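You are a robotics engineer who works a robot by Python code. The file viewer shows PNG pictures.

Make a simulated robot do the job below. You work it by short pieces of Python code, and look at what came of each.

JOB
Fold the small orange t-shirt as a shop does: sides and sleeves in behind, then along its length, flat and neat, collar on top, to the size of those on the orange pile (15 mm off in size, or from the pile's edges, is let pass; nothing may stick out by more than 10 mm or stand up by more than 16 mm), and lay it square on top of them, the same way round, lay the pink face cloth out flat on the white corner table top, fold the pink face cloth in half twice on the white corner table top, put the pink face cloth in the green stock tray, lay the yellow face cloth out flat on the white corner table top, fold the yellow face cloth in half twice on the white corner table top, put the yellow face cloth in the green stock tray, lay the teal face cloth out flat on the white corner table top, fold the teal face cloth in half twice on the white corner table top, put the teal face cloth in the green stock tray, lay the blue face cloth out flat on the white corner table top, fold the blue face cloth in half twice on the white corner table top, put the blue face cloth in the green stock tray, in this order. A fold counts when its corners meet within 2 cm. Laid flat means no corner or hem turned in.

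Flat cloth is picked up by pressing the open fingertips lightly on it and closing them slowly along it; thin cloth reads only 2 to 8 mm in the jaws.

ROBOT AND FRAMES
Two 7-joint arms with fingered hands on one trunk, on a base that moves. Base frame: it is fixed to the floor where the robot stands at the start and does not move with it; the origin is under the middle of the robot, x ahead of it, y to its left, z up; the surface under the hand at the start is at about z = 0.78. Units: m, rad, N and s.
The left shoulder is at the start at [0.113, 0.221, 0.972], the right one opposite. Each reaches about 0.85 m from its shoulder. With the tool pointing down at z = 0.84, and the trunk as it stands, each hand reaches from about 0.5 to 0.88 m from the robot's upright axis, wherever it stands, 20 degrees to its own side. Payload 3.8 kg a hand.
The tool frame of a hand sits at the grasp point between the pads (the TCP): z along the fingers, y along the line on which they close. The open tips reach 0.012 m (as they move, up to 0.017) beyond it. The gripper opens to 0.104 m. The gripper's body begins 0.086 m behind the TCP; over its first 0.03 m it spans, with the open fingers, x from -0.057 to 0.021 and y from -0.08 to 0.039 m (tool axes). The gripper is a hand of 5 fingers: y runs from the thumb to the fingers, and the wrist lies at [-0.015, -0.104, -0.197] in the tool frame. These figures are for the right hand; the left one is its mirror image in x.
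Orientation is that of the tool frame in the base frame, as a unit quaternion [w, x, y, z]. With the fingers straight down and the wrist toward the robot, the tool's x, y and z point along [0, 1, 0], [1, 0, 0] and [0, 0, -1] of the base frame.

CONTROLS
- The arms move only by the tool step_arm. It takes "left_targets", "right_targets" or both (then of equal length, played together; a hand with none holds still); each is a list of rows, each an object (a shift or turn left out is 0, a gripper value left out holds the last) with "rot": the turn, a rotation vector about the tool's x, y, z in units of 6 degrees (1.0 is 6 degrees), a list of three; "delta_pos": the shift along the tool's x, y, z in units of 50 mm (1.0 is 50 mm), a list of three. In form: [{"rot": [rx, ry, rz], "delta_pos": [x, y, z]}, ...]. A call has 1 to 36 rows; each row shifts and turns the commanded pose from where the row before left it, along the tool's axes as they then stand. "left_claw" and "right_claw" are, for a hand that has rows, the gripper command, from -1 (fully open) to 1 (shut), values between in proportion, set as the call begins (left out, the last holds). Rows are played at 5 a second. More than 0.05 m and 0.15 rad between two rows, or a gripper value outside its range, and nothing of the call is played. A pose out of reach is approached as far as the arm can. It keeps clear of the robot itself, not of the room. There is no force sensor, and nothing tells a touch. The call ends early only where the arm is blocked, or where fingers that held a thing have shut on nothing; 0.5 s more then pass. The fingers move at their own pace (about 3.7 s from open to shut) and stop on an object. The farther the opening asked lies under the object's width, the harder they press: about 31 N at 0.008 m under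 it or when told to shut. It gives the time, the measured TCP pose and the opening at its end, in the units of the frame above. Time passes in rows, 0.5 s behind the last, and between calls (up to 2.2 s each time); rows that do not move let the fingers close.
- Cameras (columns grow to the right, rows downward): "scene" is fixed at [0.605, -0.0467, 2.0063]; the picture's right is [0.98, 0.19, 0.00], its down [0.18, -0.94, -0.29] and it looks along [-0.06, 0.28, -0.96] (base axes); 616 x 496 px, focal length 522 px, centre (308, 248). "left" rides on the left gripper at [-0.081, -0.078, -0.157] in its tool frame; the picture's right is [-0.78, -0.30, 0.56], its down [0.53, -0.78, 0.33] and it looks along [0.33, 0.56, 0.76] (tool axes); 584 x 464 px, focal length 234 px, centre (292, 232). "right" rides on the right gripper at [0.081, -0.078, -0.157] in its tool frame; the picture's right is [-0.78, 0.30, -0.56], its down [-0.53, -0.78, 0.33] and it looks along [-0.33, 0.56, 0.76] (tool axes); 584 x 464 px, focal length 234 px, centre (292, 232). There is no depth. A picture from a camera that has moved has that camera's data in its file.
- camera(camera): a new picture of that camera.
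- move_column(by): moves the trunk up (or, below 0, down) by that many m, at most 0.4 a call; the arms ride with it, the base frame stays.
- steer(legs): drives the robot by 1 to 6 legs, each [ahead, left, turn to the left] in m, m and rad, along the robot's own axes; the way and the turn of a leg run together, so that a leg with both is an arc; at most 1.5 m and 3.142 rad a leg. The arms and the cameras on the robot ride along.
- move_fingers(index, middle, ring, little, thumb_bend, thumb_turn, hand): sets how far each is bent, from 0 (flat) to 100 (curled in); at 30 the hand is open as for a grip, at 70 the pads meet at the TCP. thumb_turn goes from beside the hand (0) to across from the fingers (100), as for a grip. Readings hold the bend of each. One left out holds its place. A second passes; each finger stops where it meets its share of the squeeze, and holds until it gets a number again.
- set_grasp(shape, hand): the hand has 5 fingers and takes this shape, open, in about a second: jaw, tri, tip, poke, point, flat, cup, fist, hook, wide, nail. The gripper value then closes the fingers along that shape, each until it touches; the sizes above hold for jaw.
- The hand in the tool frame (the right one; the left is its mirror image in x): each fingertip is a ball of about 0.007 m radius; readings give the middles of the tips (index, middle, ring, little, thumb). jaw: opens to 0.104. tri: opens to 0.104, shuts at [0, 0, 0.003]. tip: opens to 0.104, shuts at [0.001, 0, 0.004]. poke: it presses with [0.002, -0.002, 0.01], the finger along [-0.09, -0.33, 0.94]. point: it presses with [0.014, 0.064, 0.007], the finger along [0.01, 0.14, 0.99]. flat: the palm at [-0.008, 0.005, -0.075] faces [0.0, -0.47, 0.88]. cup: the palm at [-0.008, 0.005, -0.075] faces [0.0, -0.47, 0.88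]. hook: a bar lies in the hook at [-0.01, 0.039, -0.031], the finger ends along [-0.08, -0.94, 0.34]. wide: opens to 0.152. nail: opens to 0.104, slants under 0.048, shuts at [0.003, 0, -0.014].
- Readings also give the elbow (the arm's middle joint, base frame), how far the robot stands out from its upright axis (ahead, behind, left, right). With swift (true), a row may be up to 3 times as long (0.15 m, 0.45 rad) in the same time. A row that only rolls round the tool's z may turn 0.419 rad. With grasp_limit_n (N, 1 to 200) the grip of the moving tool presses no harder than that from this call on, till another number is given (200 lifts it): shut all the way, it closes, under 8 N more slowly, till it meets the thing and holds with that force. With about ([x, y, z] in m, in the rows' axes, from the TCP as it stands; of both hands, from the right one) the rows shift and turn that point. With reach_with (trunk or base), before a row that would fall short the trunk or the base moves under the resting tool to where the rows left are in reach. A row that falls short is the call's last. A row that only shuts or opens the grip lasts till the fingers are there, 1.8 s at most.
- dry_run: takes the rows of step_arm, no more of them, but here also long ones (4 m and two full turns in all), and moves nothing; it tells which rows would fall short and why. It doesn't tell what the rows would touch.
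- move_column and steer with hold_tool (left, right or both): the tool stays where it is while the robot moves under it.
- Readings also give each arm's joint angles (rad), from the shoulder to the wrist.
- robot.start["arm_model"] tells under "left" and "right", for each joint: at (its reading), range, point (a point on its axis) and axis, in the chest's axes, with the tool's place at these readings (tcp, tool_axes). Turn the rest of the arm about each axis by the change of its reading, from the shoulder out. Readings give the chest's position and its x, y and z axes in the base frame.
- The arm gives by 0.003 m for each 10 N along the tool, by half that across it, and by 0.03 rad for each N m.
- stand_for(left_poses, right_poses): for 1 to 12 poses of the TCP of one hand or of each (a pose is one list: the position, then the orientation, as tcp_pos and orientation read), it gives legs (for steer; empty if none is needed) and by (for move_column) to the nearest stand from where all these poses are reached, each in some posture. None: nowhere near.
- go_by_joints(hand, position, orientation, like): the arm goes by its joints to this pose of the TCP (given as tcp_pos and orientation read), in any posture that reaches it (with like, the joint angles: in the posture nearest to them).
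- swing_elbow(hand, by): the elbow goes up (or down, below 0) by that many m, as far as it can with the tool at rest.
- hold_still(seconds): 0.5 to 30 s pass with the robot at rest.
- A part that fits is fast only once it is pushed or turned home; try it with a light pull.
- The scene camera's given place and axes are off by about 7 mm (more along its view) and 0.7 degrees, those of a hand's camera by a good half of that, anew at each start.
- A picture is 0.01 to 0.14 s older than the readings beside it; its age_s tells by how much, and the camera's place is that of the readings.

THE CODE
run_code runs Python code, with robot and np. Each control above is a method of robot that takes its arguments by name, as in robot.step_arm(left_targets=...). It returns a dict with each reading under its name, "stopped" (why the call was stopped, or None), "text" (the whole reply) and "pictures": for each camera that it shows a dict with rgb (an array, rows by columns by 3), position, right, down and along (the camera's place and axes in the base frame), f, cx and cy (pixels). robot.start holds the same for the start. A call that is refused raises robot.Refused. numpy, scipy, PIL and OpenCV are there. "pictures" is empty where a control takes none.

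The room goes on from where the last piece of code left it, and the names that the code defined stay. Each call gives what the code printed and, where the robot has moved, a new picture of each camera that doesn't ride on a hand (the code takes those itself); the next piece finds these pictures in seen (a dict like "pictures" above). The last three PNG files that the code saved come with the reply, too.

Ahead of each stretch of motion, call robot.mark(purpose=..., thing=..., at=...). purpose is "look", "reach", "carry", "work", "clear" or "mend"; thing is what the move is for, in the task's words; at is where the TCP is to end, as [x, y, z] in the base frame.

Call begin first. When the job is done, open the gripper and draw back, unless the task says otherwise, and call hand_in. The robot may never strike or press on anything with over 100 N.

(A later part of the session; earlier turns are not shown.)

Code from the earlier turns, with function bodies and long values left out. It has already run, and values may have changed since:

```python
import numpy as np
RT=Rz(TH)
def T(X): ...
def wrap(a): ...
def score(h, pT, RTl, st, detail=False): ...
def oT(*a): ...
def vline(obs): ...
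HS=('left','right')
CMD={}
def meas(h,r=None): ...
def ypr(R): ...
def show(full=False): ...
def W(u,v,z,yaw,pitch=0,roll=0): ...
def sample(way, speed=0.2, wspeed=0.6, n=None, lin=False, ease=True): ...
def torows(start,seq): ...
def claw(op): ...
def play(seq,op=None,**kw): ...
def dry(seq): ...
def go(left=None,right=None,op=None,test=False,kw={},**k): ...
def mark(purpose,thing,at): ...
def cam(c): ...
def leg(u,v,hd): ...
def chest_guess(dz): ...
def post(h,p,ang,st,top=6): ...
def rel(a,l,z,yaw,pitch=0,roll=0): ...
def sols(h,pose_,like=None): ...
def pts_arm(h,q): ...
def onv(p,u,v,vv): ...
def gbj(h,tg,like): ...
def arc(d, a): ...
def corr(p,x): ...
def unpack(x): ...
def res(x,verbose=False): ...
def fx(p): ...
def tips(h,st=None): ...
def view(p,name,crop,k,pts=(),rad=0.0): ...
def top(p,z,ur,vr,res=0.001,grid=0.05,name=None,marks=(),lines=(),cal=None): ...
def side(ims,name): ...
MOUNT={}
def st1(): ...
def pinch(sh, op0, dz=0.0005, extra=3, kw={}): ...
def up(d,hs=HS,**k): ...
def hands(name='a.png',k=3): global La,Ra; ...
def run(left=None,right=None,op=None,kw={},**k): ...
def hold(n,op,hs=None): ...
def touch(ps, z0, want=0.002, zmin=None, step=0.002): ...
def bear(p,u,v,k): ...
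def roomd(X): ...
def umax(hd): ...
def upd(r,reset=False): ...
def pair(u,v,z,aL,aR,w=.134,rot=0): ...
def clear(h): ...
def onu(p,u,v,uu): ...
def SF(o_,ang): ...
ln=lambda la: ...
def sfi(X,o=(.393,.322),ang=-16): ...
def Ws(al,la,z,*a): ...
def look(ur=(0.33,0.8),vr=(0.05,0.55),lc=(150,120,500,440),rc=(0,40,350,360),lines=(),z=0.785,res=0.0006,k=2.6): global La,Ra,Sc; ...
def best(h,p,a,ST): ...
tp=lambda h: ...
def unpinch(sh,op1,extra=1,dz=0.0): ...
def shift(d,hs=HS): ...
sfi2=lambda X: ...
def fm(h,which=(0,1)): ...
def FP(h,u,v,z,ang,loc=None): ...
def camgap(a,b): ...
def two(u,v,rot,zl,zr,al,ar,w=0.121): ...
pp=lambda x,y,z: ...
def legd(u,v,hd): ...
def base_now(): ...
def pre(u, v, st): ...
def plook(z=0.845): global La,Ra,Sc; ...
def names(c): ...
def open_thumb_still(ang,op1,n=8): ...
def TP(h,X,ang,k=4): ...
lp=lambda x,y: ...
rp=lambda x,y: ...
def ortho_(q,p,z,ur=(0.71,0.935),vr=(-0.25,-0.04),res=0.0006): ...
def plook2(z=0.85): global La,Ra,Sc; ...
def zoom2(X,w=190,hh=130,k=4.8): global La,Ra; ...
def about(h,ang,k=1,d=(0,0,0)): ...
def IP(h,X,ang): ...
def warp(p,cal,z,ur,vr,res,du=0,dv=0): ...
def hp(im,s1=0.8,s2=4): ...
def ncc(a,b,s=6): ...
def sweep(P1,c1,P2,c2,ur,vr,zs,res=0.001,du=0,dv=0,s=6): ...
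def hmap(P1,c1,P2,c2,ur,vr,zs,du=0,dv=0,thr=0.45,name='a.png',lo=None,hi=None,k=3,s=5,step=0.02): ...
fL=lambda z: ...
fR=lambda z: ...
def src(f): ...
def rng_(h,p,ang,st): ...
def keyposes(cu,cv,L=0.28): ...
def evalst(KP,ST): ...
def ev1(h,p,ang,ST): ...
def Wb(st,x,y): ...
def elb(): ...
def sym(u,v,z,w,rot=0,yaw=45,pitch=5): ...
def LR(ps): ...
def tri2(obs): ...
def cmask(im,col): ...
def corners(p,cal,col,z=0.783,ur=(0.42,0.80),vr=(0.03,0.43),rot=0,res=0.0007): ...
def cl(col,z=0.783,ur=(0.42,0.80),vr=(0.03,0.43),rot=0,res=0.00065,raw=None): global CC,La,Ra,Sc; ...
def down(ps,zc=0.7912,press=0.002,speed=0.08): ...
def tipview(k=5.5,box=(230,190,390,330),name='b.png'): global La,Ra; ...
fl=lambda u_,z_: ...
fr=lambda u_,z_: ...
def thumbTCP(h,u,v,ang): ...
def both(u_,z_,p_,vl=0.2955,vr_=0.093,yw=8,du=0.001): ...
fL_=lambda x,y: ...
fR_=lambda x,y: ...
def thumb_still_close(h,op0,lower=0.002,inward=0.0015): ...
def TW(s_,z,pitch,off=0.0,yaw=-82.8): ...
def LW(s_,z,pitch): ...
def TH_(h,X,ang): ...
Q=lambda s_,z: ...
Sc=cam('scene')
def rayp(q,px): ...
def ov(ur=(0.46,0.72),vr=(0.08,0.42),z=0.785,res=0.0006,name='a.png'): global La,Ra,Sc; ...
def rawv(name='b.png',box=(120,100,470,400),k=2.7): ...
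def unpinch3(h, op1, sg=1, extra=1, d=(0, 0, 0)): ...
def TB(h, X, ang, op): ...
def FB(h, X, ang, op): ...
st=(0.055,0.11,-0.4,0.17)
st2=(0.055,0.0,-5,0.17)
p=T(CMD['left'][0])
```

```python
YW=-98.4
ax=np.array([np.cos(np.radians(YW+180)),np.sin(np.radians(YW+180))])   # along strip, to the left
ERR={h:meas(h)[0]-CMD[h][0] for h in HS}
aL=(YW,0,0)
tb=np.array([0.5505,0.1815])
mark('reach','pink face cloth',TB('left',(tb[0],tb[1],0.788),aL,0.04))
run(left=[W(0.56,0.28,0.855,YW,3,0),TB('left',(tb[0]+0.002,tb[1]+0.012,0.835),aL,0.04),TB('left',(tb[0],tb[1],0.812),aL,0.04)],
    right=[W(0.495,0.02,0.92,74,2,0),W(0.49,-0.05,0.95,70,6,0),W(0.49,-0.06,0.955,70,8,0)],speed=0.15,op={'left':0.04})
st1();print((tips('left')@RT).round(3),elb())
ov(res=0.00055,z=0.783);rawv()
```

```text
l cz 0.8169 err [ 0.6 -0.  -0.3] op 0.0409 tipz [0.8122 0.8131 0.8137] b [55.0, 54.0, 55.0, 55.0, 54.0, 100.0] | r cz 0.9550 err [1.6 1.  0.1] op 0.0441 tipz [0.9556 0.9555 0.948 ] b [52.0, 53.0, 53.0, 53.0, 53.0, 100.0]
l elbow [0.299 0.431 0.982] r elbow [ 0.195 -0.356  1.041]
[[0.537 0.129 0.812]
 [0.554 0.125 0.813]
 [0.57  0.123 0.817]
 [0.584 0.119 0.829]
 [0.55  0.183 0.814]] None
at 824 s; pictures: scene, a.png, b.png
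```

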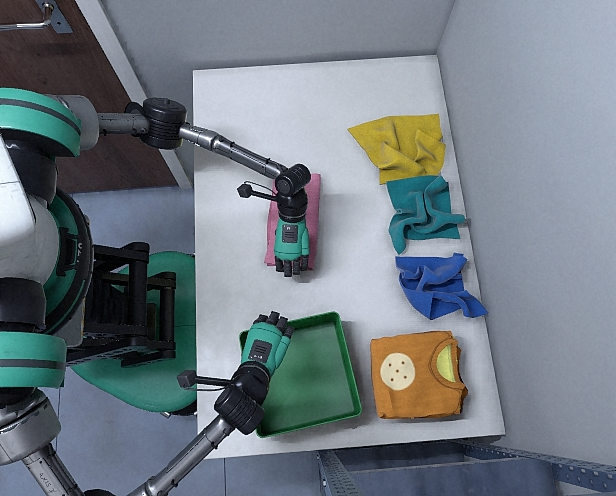

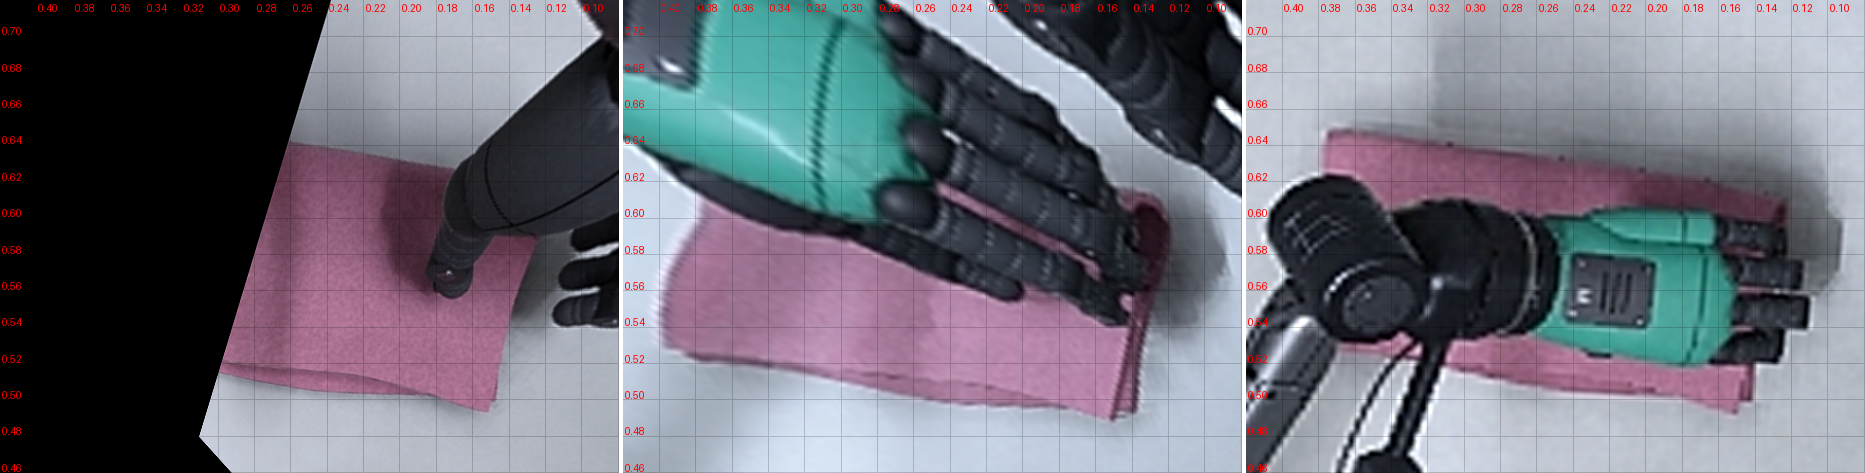

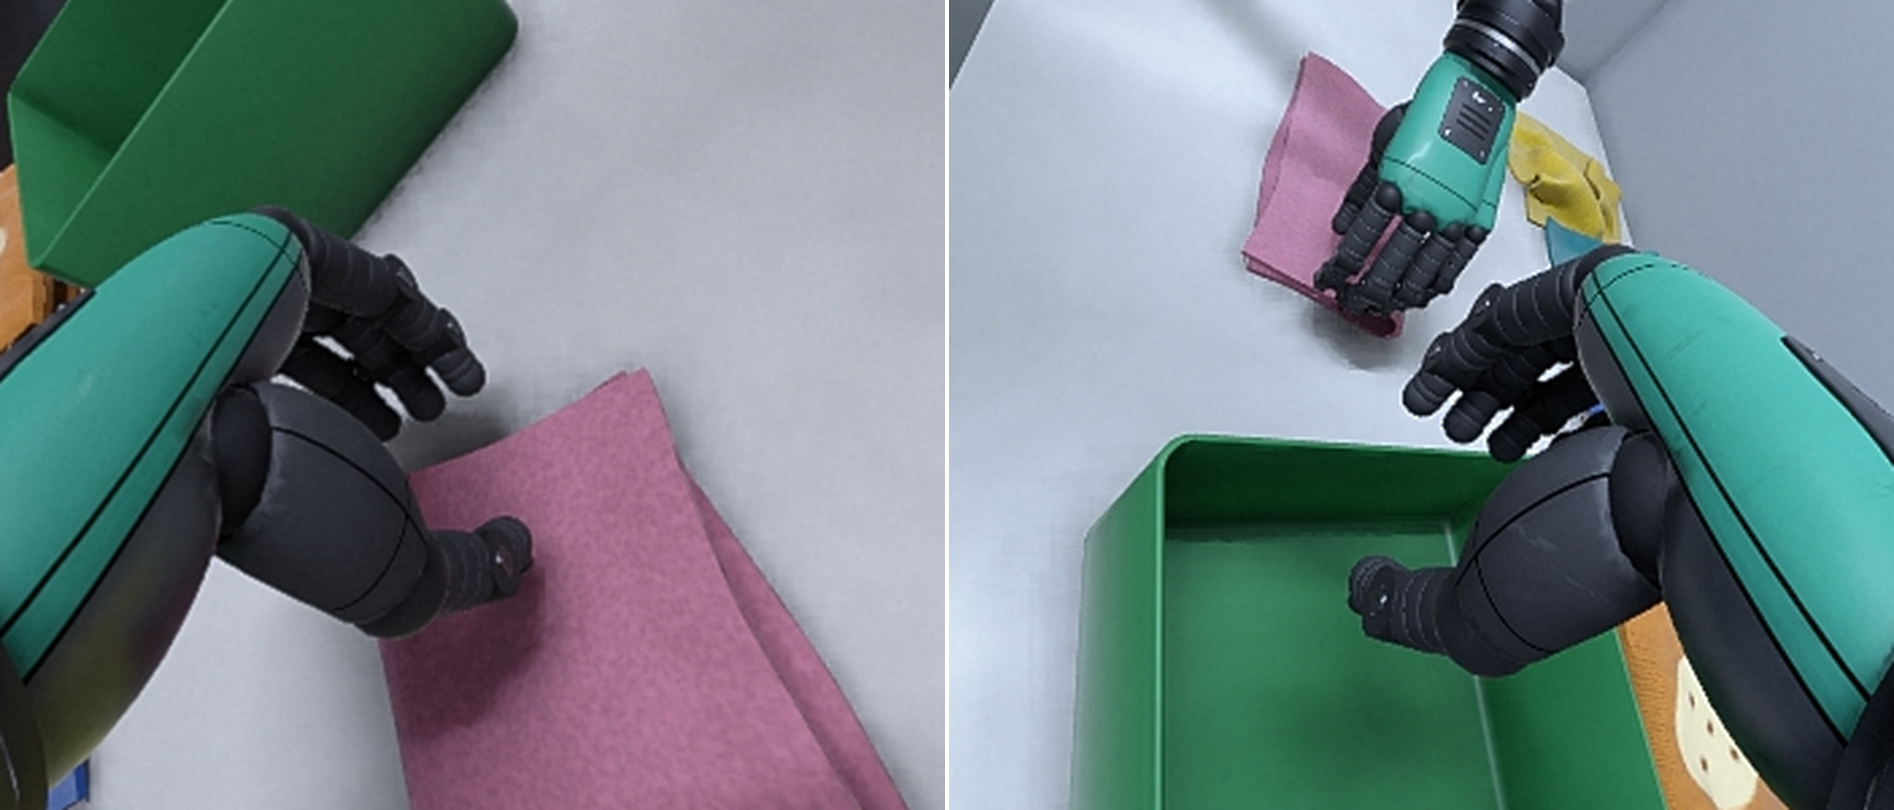

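```python
ERR={h:meas(h)[0]-CMD[h][0] for h in HS}
aL=(YW,-1,0)
t=TB('left',(0.549,0.182,0.7868),aL,0.04)
run(left=[t],speed=0.05);st1();print((tips('left')@RT).round(4))
La=cam('left');i0=view(La,'b.png',(230,190,370,330),4.3)
pinch({'left':-1},0.04,dz=0.0,kw=dict(grasp_limit_n=15))
st1();print((tips('left')@RT).round(3))
La=cam('left');Ra=cam('right')
side([i0,view(La,'b.png',(230,190,370,330),4.3),view(Ra,'b.png',(200,160,300,250),6.7)],'b.png')
```

```text
l cz 0.7911 err [ 0.4 -0.2  0.9] op 0.0409 tipz [0.7872 0.7879 0.7897] b [55.0, 54.0, 55.0, 55.0, 54.0, 100.0] | r cz 0.9550 err [1.6 1.1 0.1] op 0.0441 tipz [0.9556 0.9555 0.948 ] b [52.0, 53.0, 53.0, 53.0, 53.0, 100.0]
[[0.535  0.1288 0.7872]
 [0.5519 0.1251 0.7879]
 [0.5674 0.1236 0.7916]
 [0.5817 0.1186 0.8039]
 [0.5481 0.1828 0.7897]]
l cz 0.7911 err [ 0.1 -0.2  2.4] op 0.0 tipz [0.7887 0.7877 0.789 ] b [68.0, 70.0, 71.0, 72.0, 70.0, 100.0] | r cz 0.9550 err [1.3 1.1 0.2] op 0.0441 tipz [0.9557 0.9556 0.9481] b [52.0, 53.0, 53.0, 53.0, 53.0, 100.0]
[[0.54  0.169 0.789]
 [0.558 0.166 0.788]
 [0.574 0.169 0.793]
 [0.59  0.164 0.806]
 [0.55  0.186 0.789]]
at 827 s; pictures: scene, b.png
```

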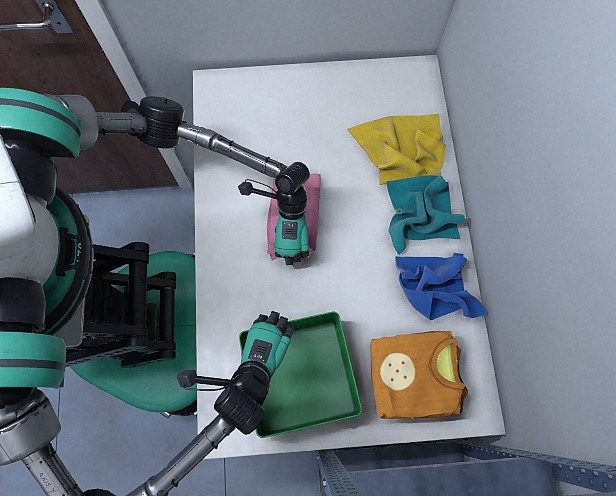

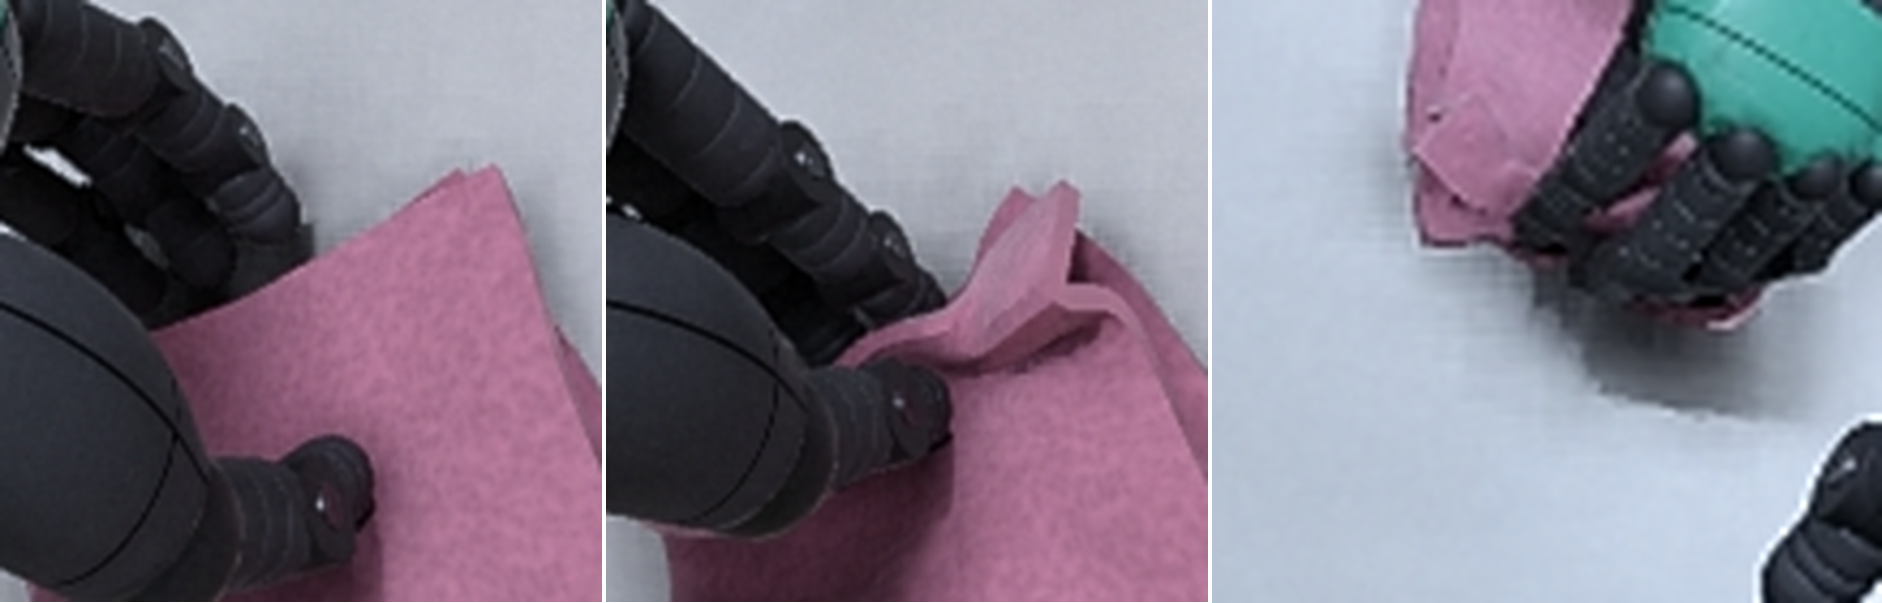

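```python
ov(res=0.0004,z=0.783,ur=(0.47,0.64),vr=(0.08,0.28))
mark('work','pink face cloth',W(0.572,0.335,0.817,YW,0,0))
p=T(CMD['left'][0]);P0=p.copy();print(p)
def fp(s_,z,off=0.0,pitch=0):
    q=P0[:2]+ax*s_+np.array([-ax[1],ax[0]])*off
    return W(q[0],q[1],z,YW,pitch,0)
run(left=[fp(0.008,0.815,pitch=-1)],speed=0.06);st1()
La=cam('left');Ra=cam('right')
side([view(La,'b.png',(230,190,400,360),4.7),view(Ra,'b.png',(200,150,310,250),8)],'b.png')
```

```text
[0.54707237 0.17302522 0.79111937]
l cz 0.8150 err [ 0.4 -0.1  0.1] op 0.0 tipz [0.8095 0.8093 0.811 ] b [69.0, 70.0, 72.0, 72.0, 70.0, 100.0] | r cz 0.9550 err [1.8 1.  0.1] op 0.0441 tipz [0.9556 0.9555 0.948 ] b [52.0, 53.0, 53.0, 53.0, 53.0, 100.0]
at 828 s; pictures: scene, a.png, b.png
```

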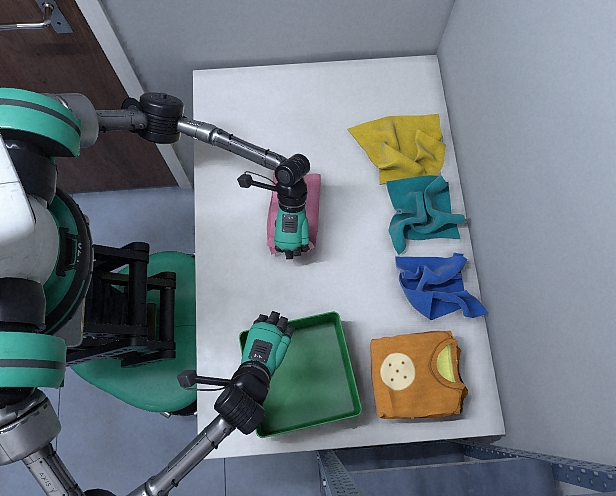

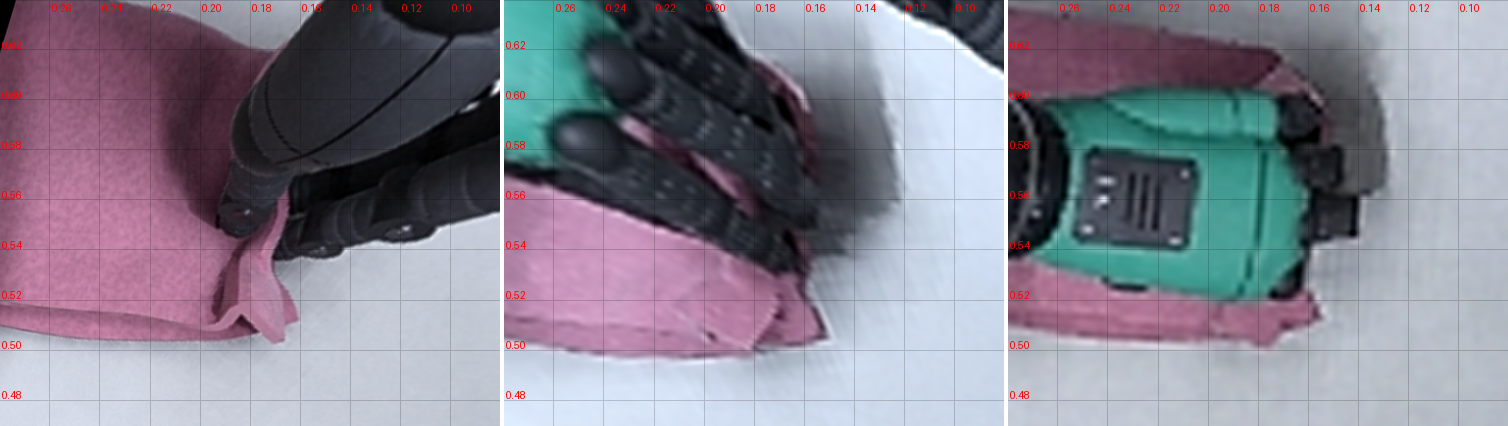

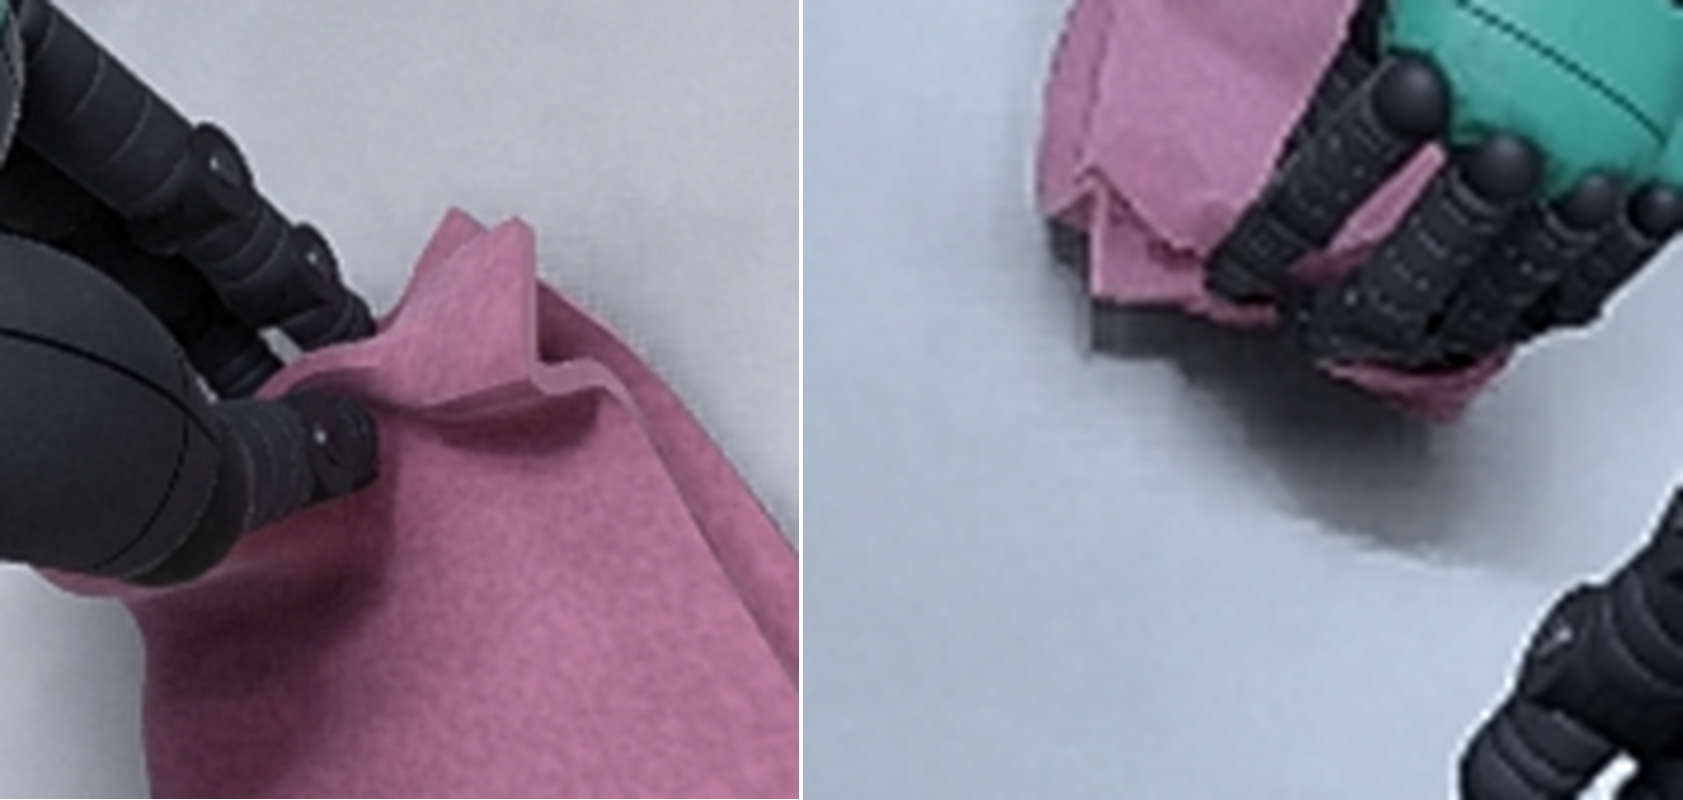

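```python
run(left=[fp(0.028,0.839,0.001,-1),fp(0.058,0.859,0.002,0),fp(0.088,0.866,0.003,0),fp(0.118,0.857,0.004,0),fp(0.142,0.838,0.005,-2),fp(0.155,0.821,0.005,-4)],speed=0.08);st1()
print((tips('left')@RT).round(3))
ov(res=0.00045,z=0.79,ur=(0.48,0.70),vr=(0.18,0.44));rawv()
```

```text
l cz 0.8210 err [0.6 0.  0.3] op 0.0 tipz [0.8154 0.8164 0.8179] b [69.0, 70.0, 72.0, 72.0, 70.0, 100.0] | r cz 0.9550 err [1.6 1.1 0.1] op 0.0441 tipz [0.9556 0.9555 0.948 ] b [52.0, 53.0, 53.0, 53.0, 53.0, 100.0]
[[0.557 0.324 0.815]
 [0.577 0.321 0.816]
 [0.592 0.323 0.821]
 [0.608 0.318 0.834]
 [0.568 0.34  0.818]]
at 832 s; pictures: scene, a.png, b.png
```

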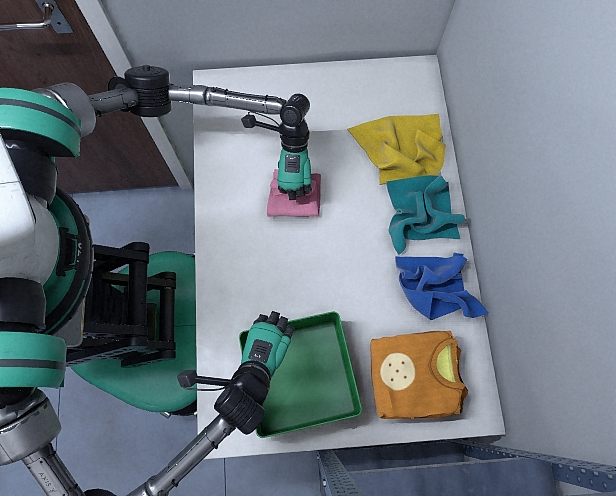

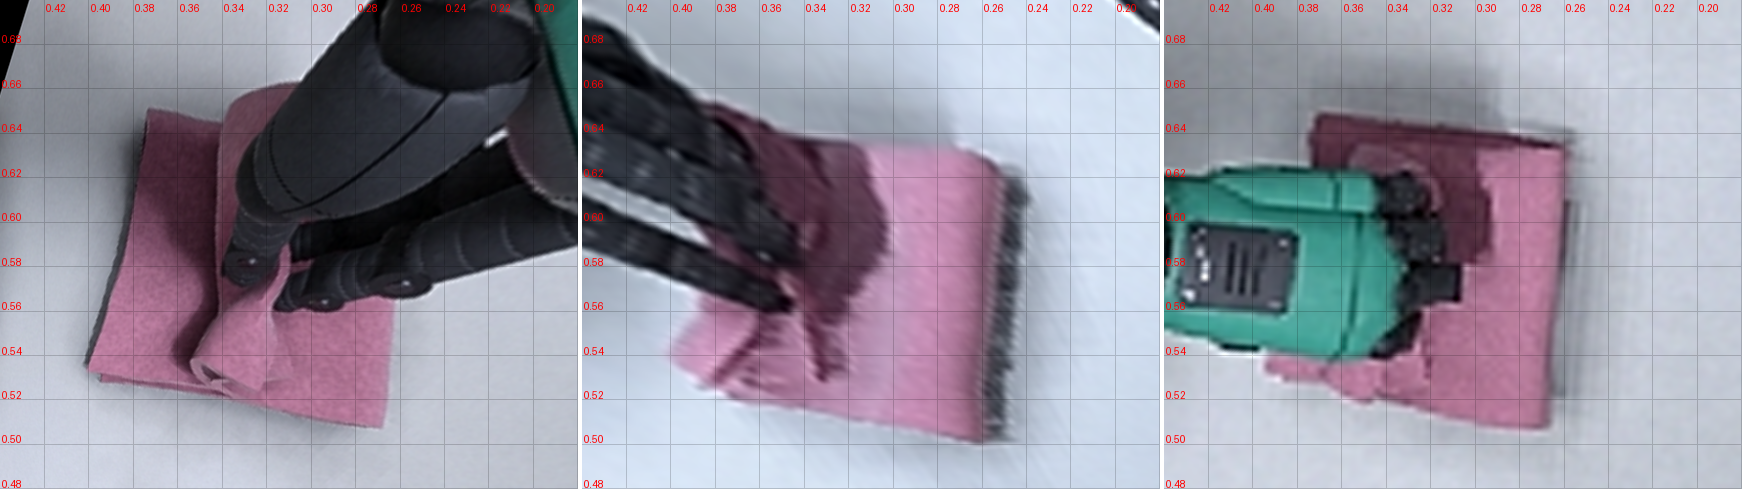

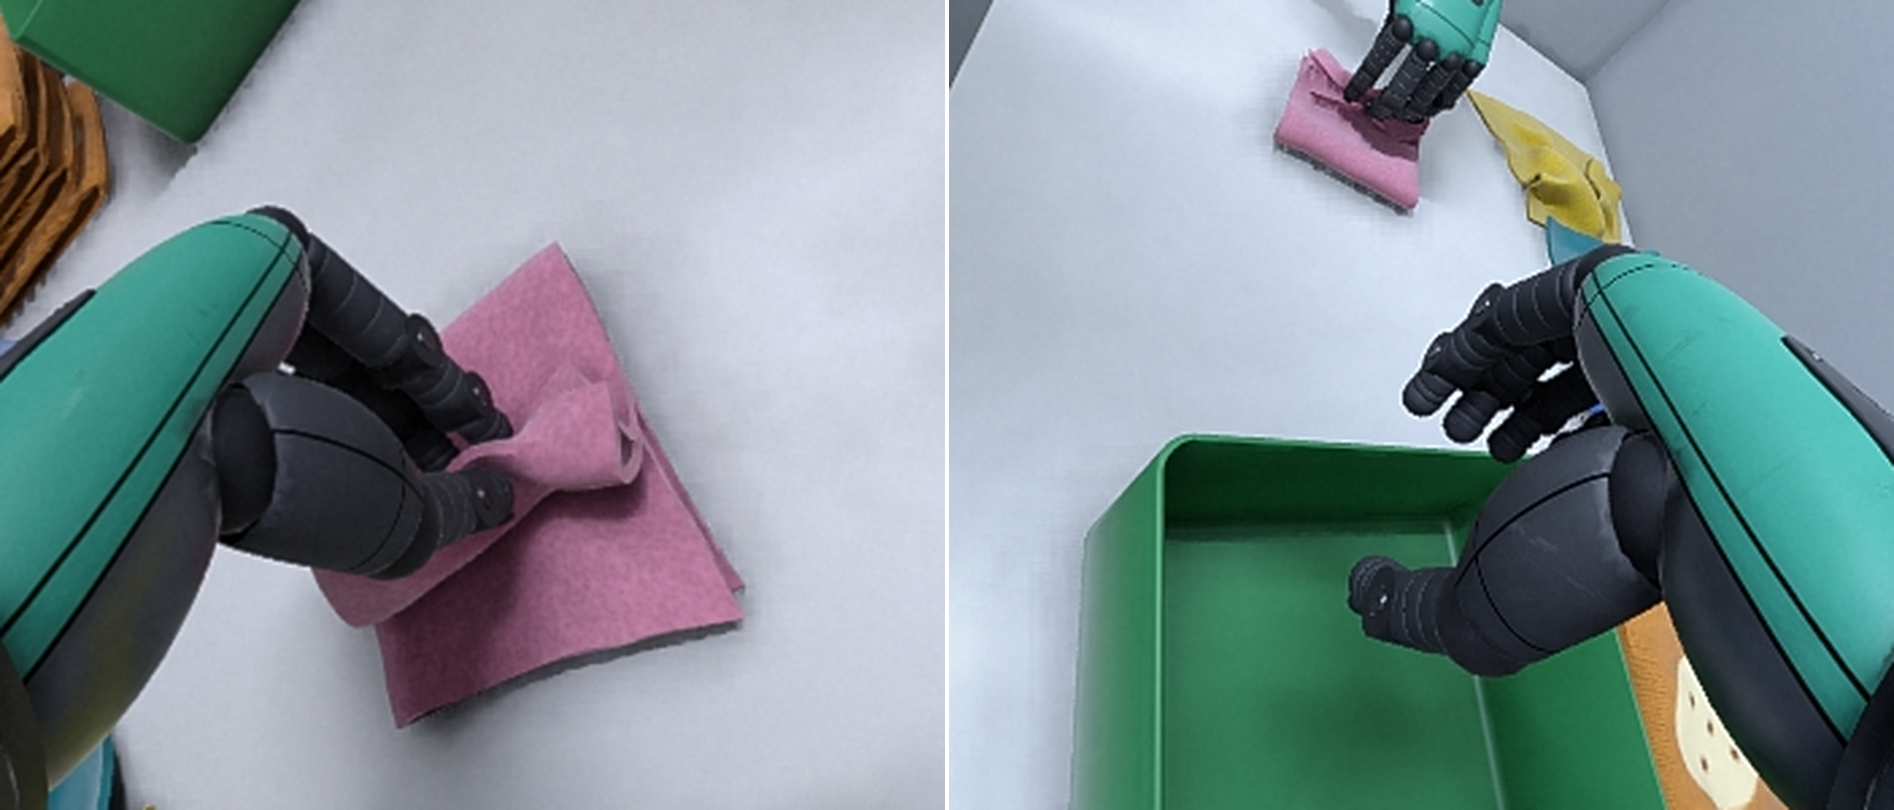

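```python
q=P0[:2]+ax*0.161+np.array([-ax[1],ax[0]])*0.005
run(left=[W(q[0],q[1],0.816,YW-4,-7,0)],speed=0.04)
unpinch3('left',0.04);st1();print((tips('left')@RT).round(3))
ov(res=0.00045,z=0.79,ur=(0.48,0.70),vr=(0.18,0.44));rawv()
```

```text
l cz 0.8183 err [ 0.3 -0.1 -0.1] op 0.0406 tipz [0.8111 0.8109 0.8188] b [54.0, 55.0, 55.0, 55.0, 54.0, 100.0] | r cz 0.9550 err [1.8 1.1 0. ] op 0.0441 tipz [0.9555 0.9554 0.9479] b [52.0, 53.0, 53.0, 53.0, 53.0, 100.0]
[[0.557 0.326 0.811]
 [0.575 0.323 0.811]
 [0.591 0.319 0.815]
 [0.605 0.313 0.827]
 [0.576 0.378 0.819]]
at 834 s; pictures: scene, a.png, b.png
```

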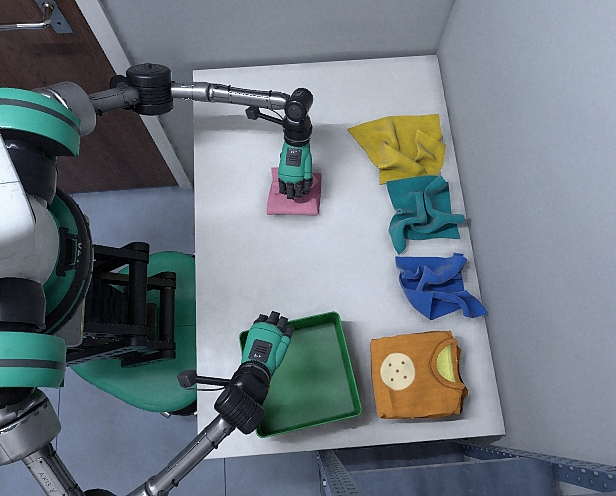

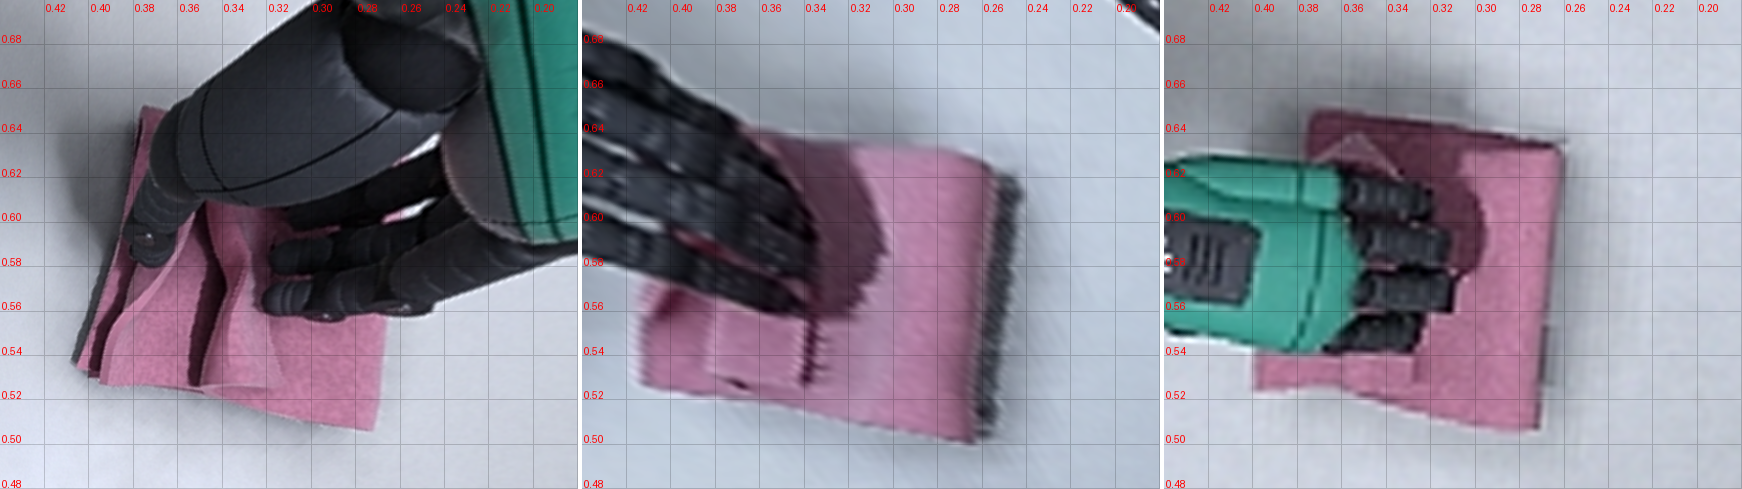

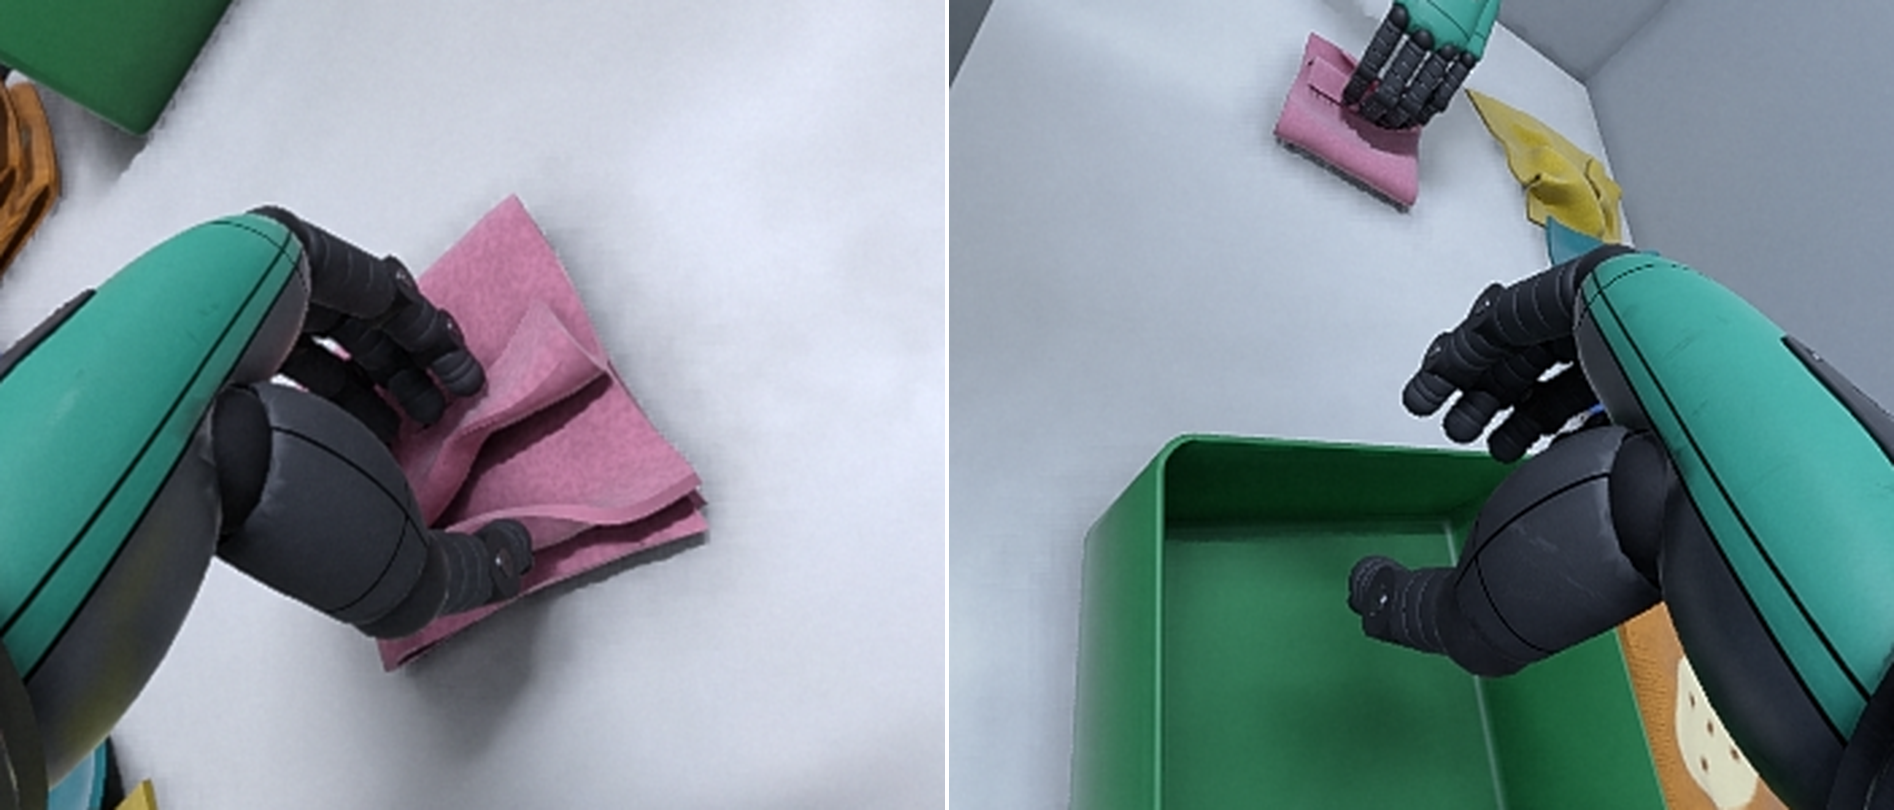

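```python
ERR={h:meas(h)[0]-CMD[h][0] for h in HS}
aS=(YW-1,-9,0)
mark('work','pink face cloth',FB('left',(0.562,0.40,0.83),aS,0.0406))
run(left=[FB('left',(0.558,0.312,0.816),aS,0.0406),FB('left',(0.549,0.304,0.811),aS,0.0406),FB('left',(0.549,0.312,0.8035),aS,0.0406),FB('left',(0.552,0.335,0.8035),aS,0.0406),FB('left',(0.555,0.358,0.805),aS,0.0406),FB('left',(0.558,0.38,0.813),aS,0.0406),FB('left',(0.560,0.395,0.835),aS,0.0406)],speed=0.05)
st1();ov(res=0.00045,z=0.79,ur=(0.48,0.70),vr=(0.20,0.46));rawv()
```

```text
l cz 0.8438 err [ 0.1 -0.6 -0.4] op 0.0406 tipz [0.8354 0.8352 0.845 ] b [55.0, 55.0, 55.0, 55.0, 54.0, 100.0] | r cz 0.9550 err [1.7 1.  0. ] op 0.0441 tipz [0.9555 0.9554 0.9479] b [52.0, 53.0, 53.0, 53.0, 53.0, 100.0]
at 838 s; pictures: scene, a.png, b.png
```

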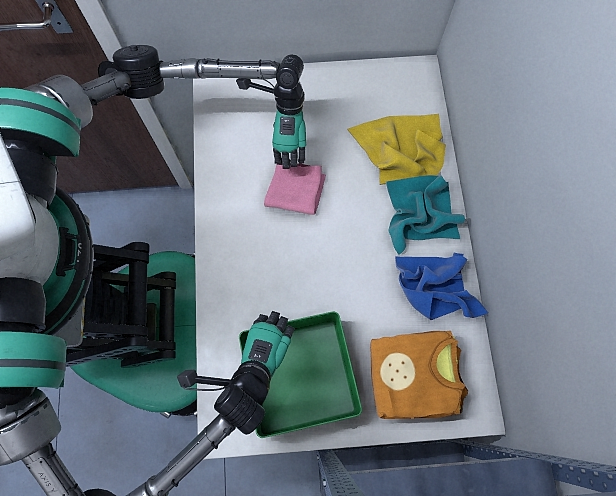

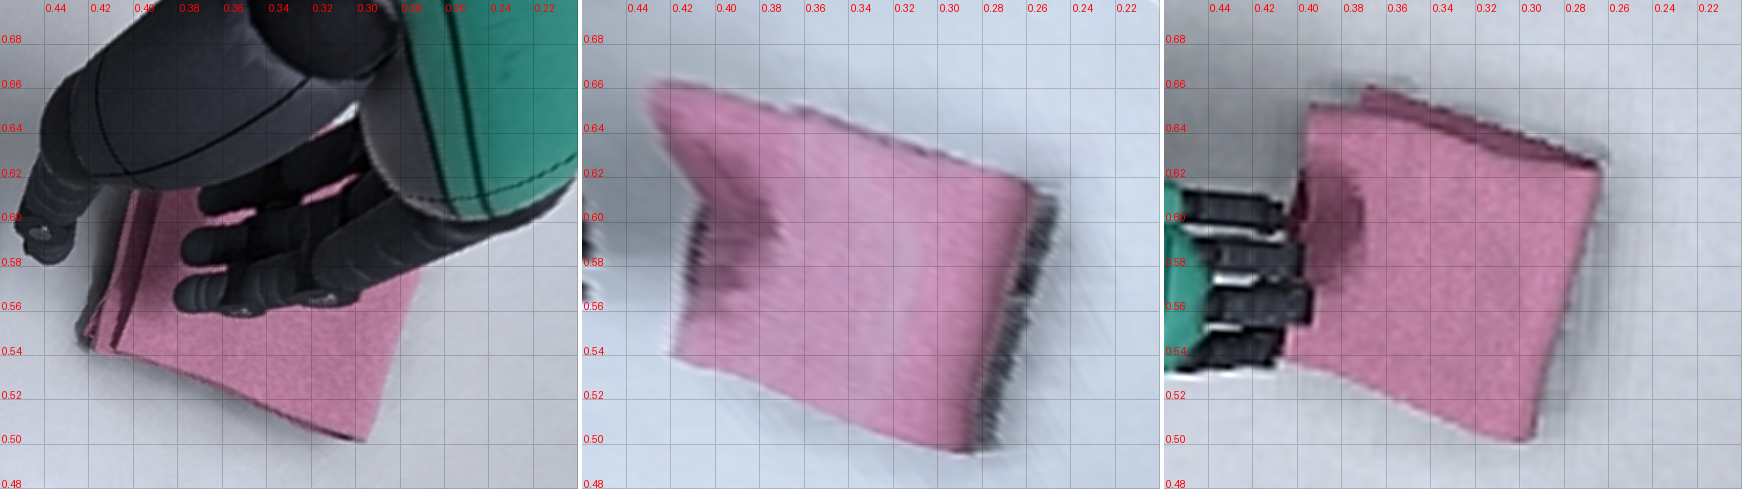

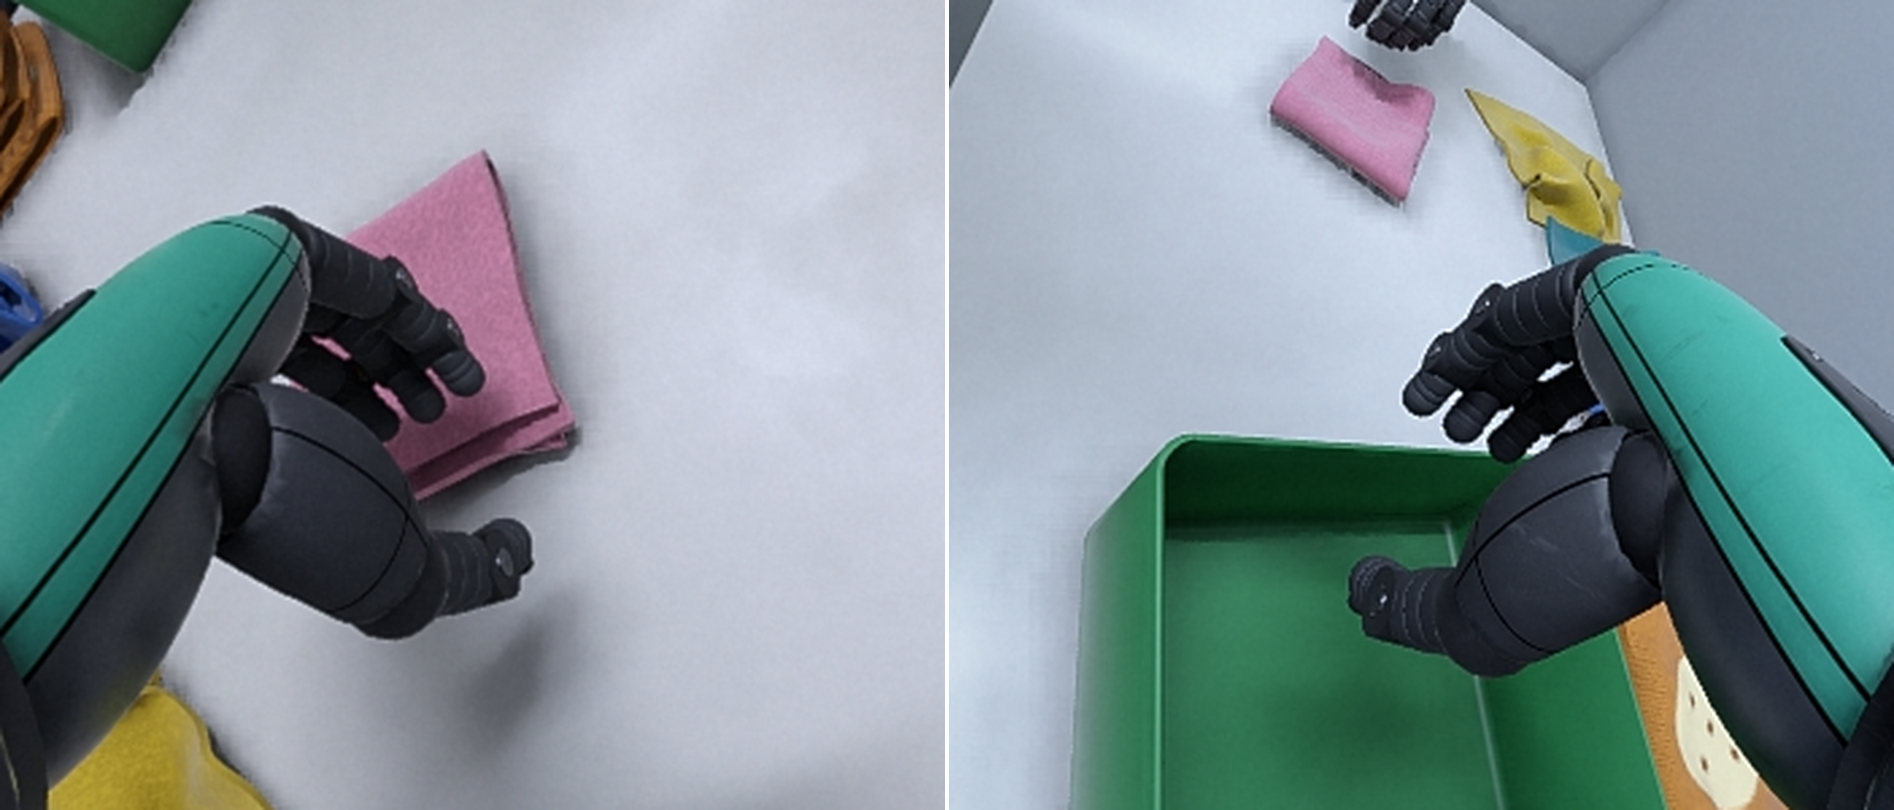

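```python
side([view(La,'b.png',(290,230,350,290),15),view(Sc,'b.png',(255,150,335,225),12)],'b.png')
qL=corr(La,MOUNT['left'])
def onz(q,px,z):
    o,d=rayp(q,px);return T(o+d*(z-o[2])/d[2])
```

```text
at 838 s; pictures: b.png
```

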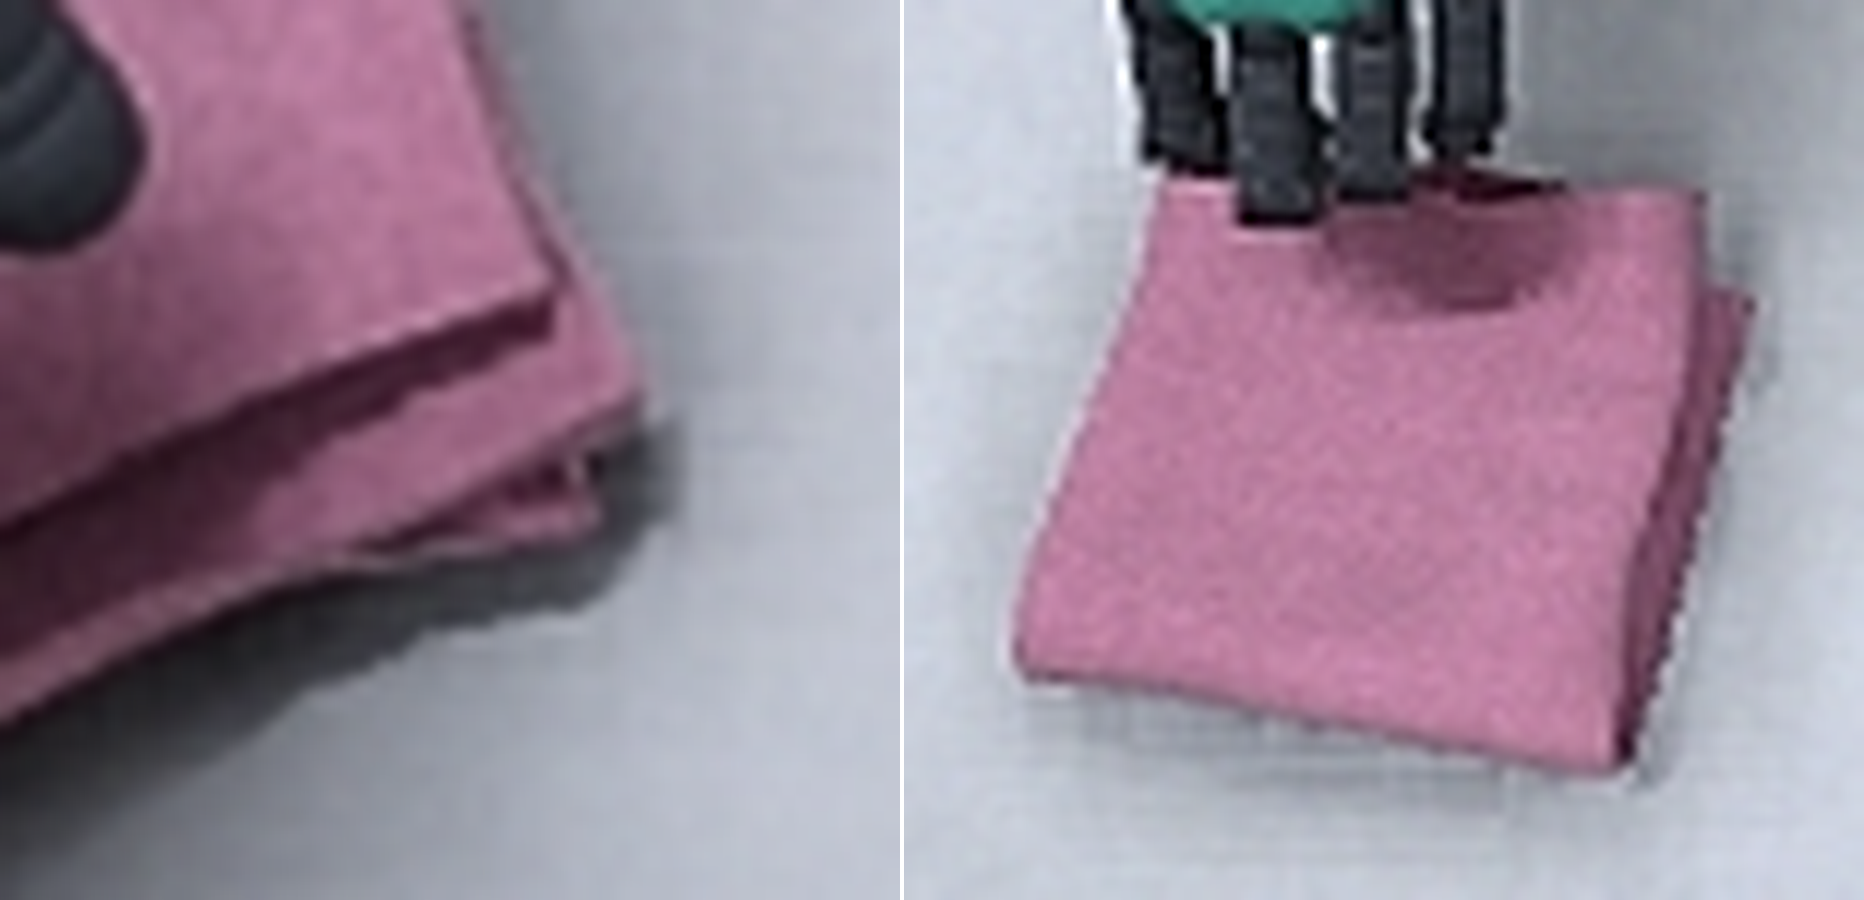

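```python
for nm,px,z in (('4',(550,290),0.7985),('3',(640,395),0.794),('2',(598,515),0.789),('1',(585,455),0.784)):
    print(nm,onz(qL,(290+px[0]/15,230+px[1]/15),z).round(4))
print(T(qL['position']))
qS=fx(Sc)
for nm,px,z in (('nr',(1020,675),0.795),('fr',(1622,770),0.80),('fl top',(1698,192),0.812),('fl bot',(1752,300),0.793),('nl',(1160,180),0.798)):
    print(nm,onz(qS,(255+(px[0]-904)/12,150+px[1]/12),z).round(4))
```

```text
4 [0.5408 0.4111 0.7985]
3 [0.5412 0.4189 0.794 ]
2 [0.5495 0.4217 0.789 ]
1 [0.549  0.4164 0.784 ]
[0.49362835 0.49011452 1.00984599]
nr [0.5022 0.2926 0.795 ]
fr [0.6245 0.2599 0.8   ]
fl top [0.6505 0.3833 0.812 ]
fl bot [0.6611 0.3667 0.793 ]
nl [0.538  0.4019 0.798 ]
at 838 s; pictures: none, as the robot has not moved
```

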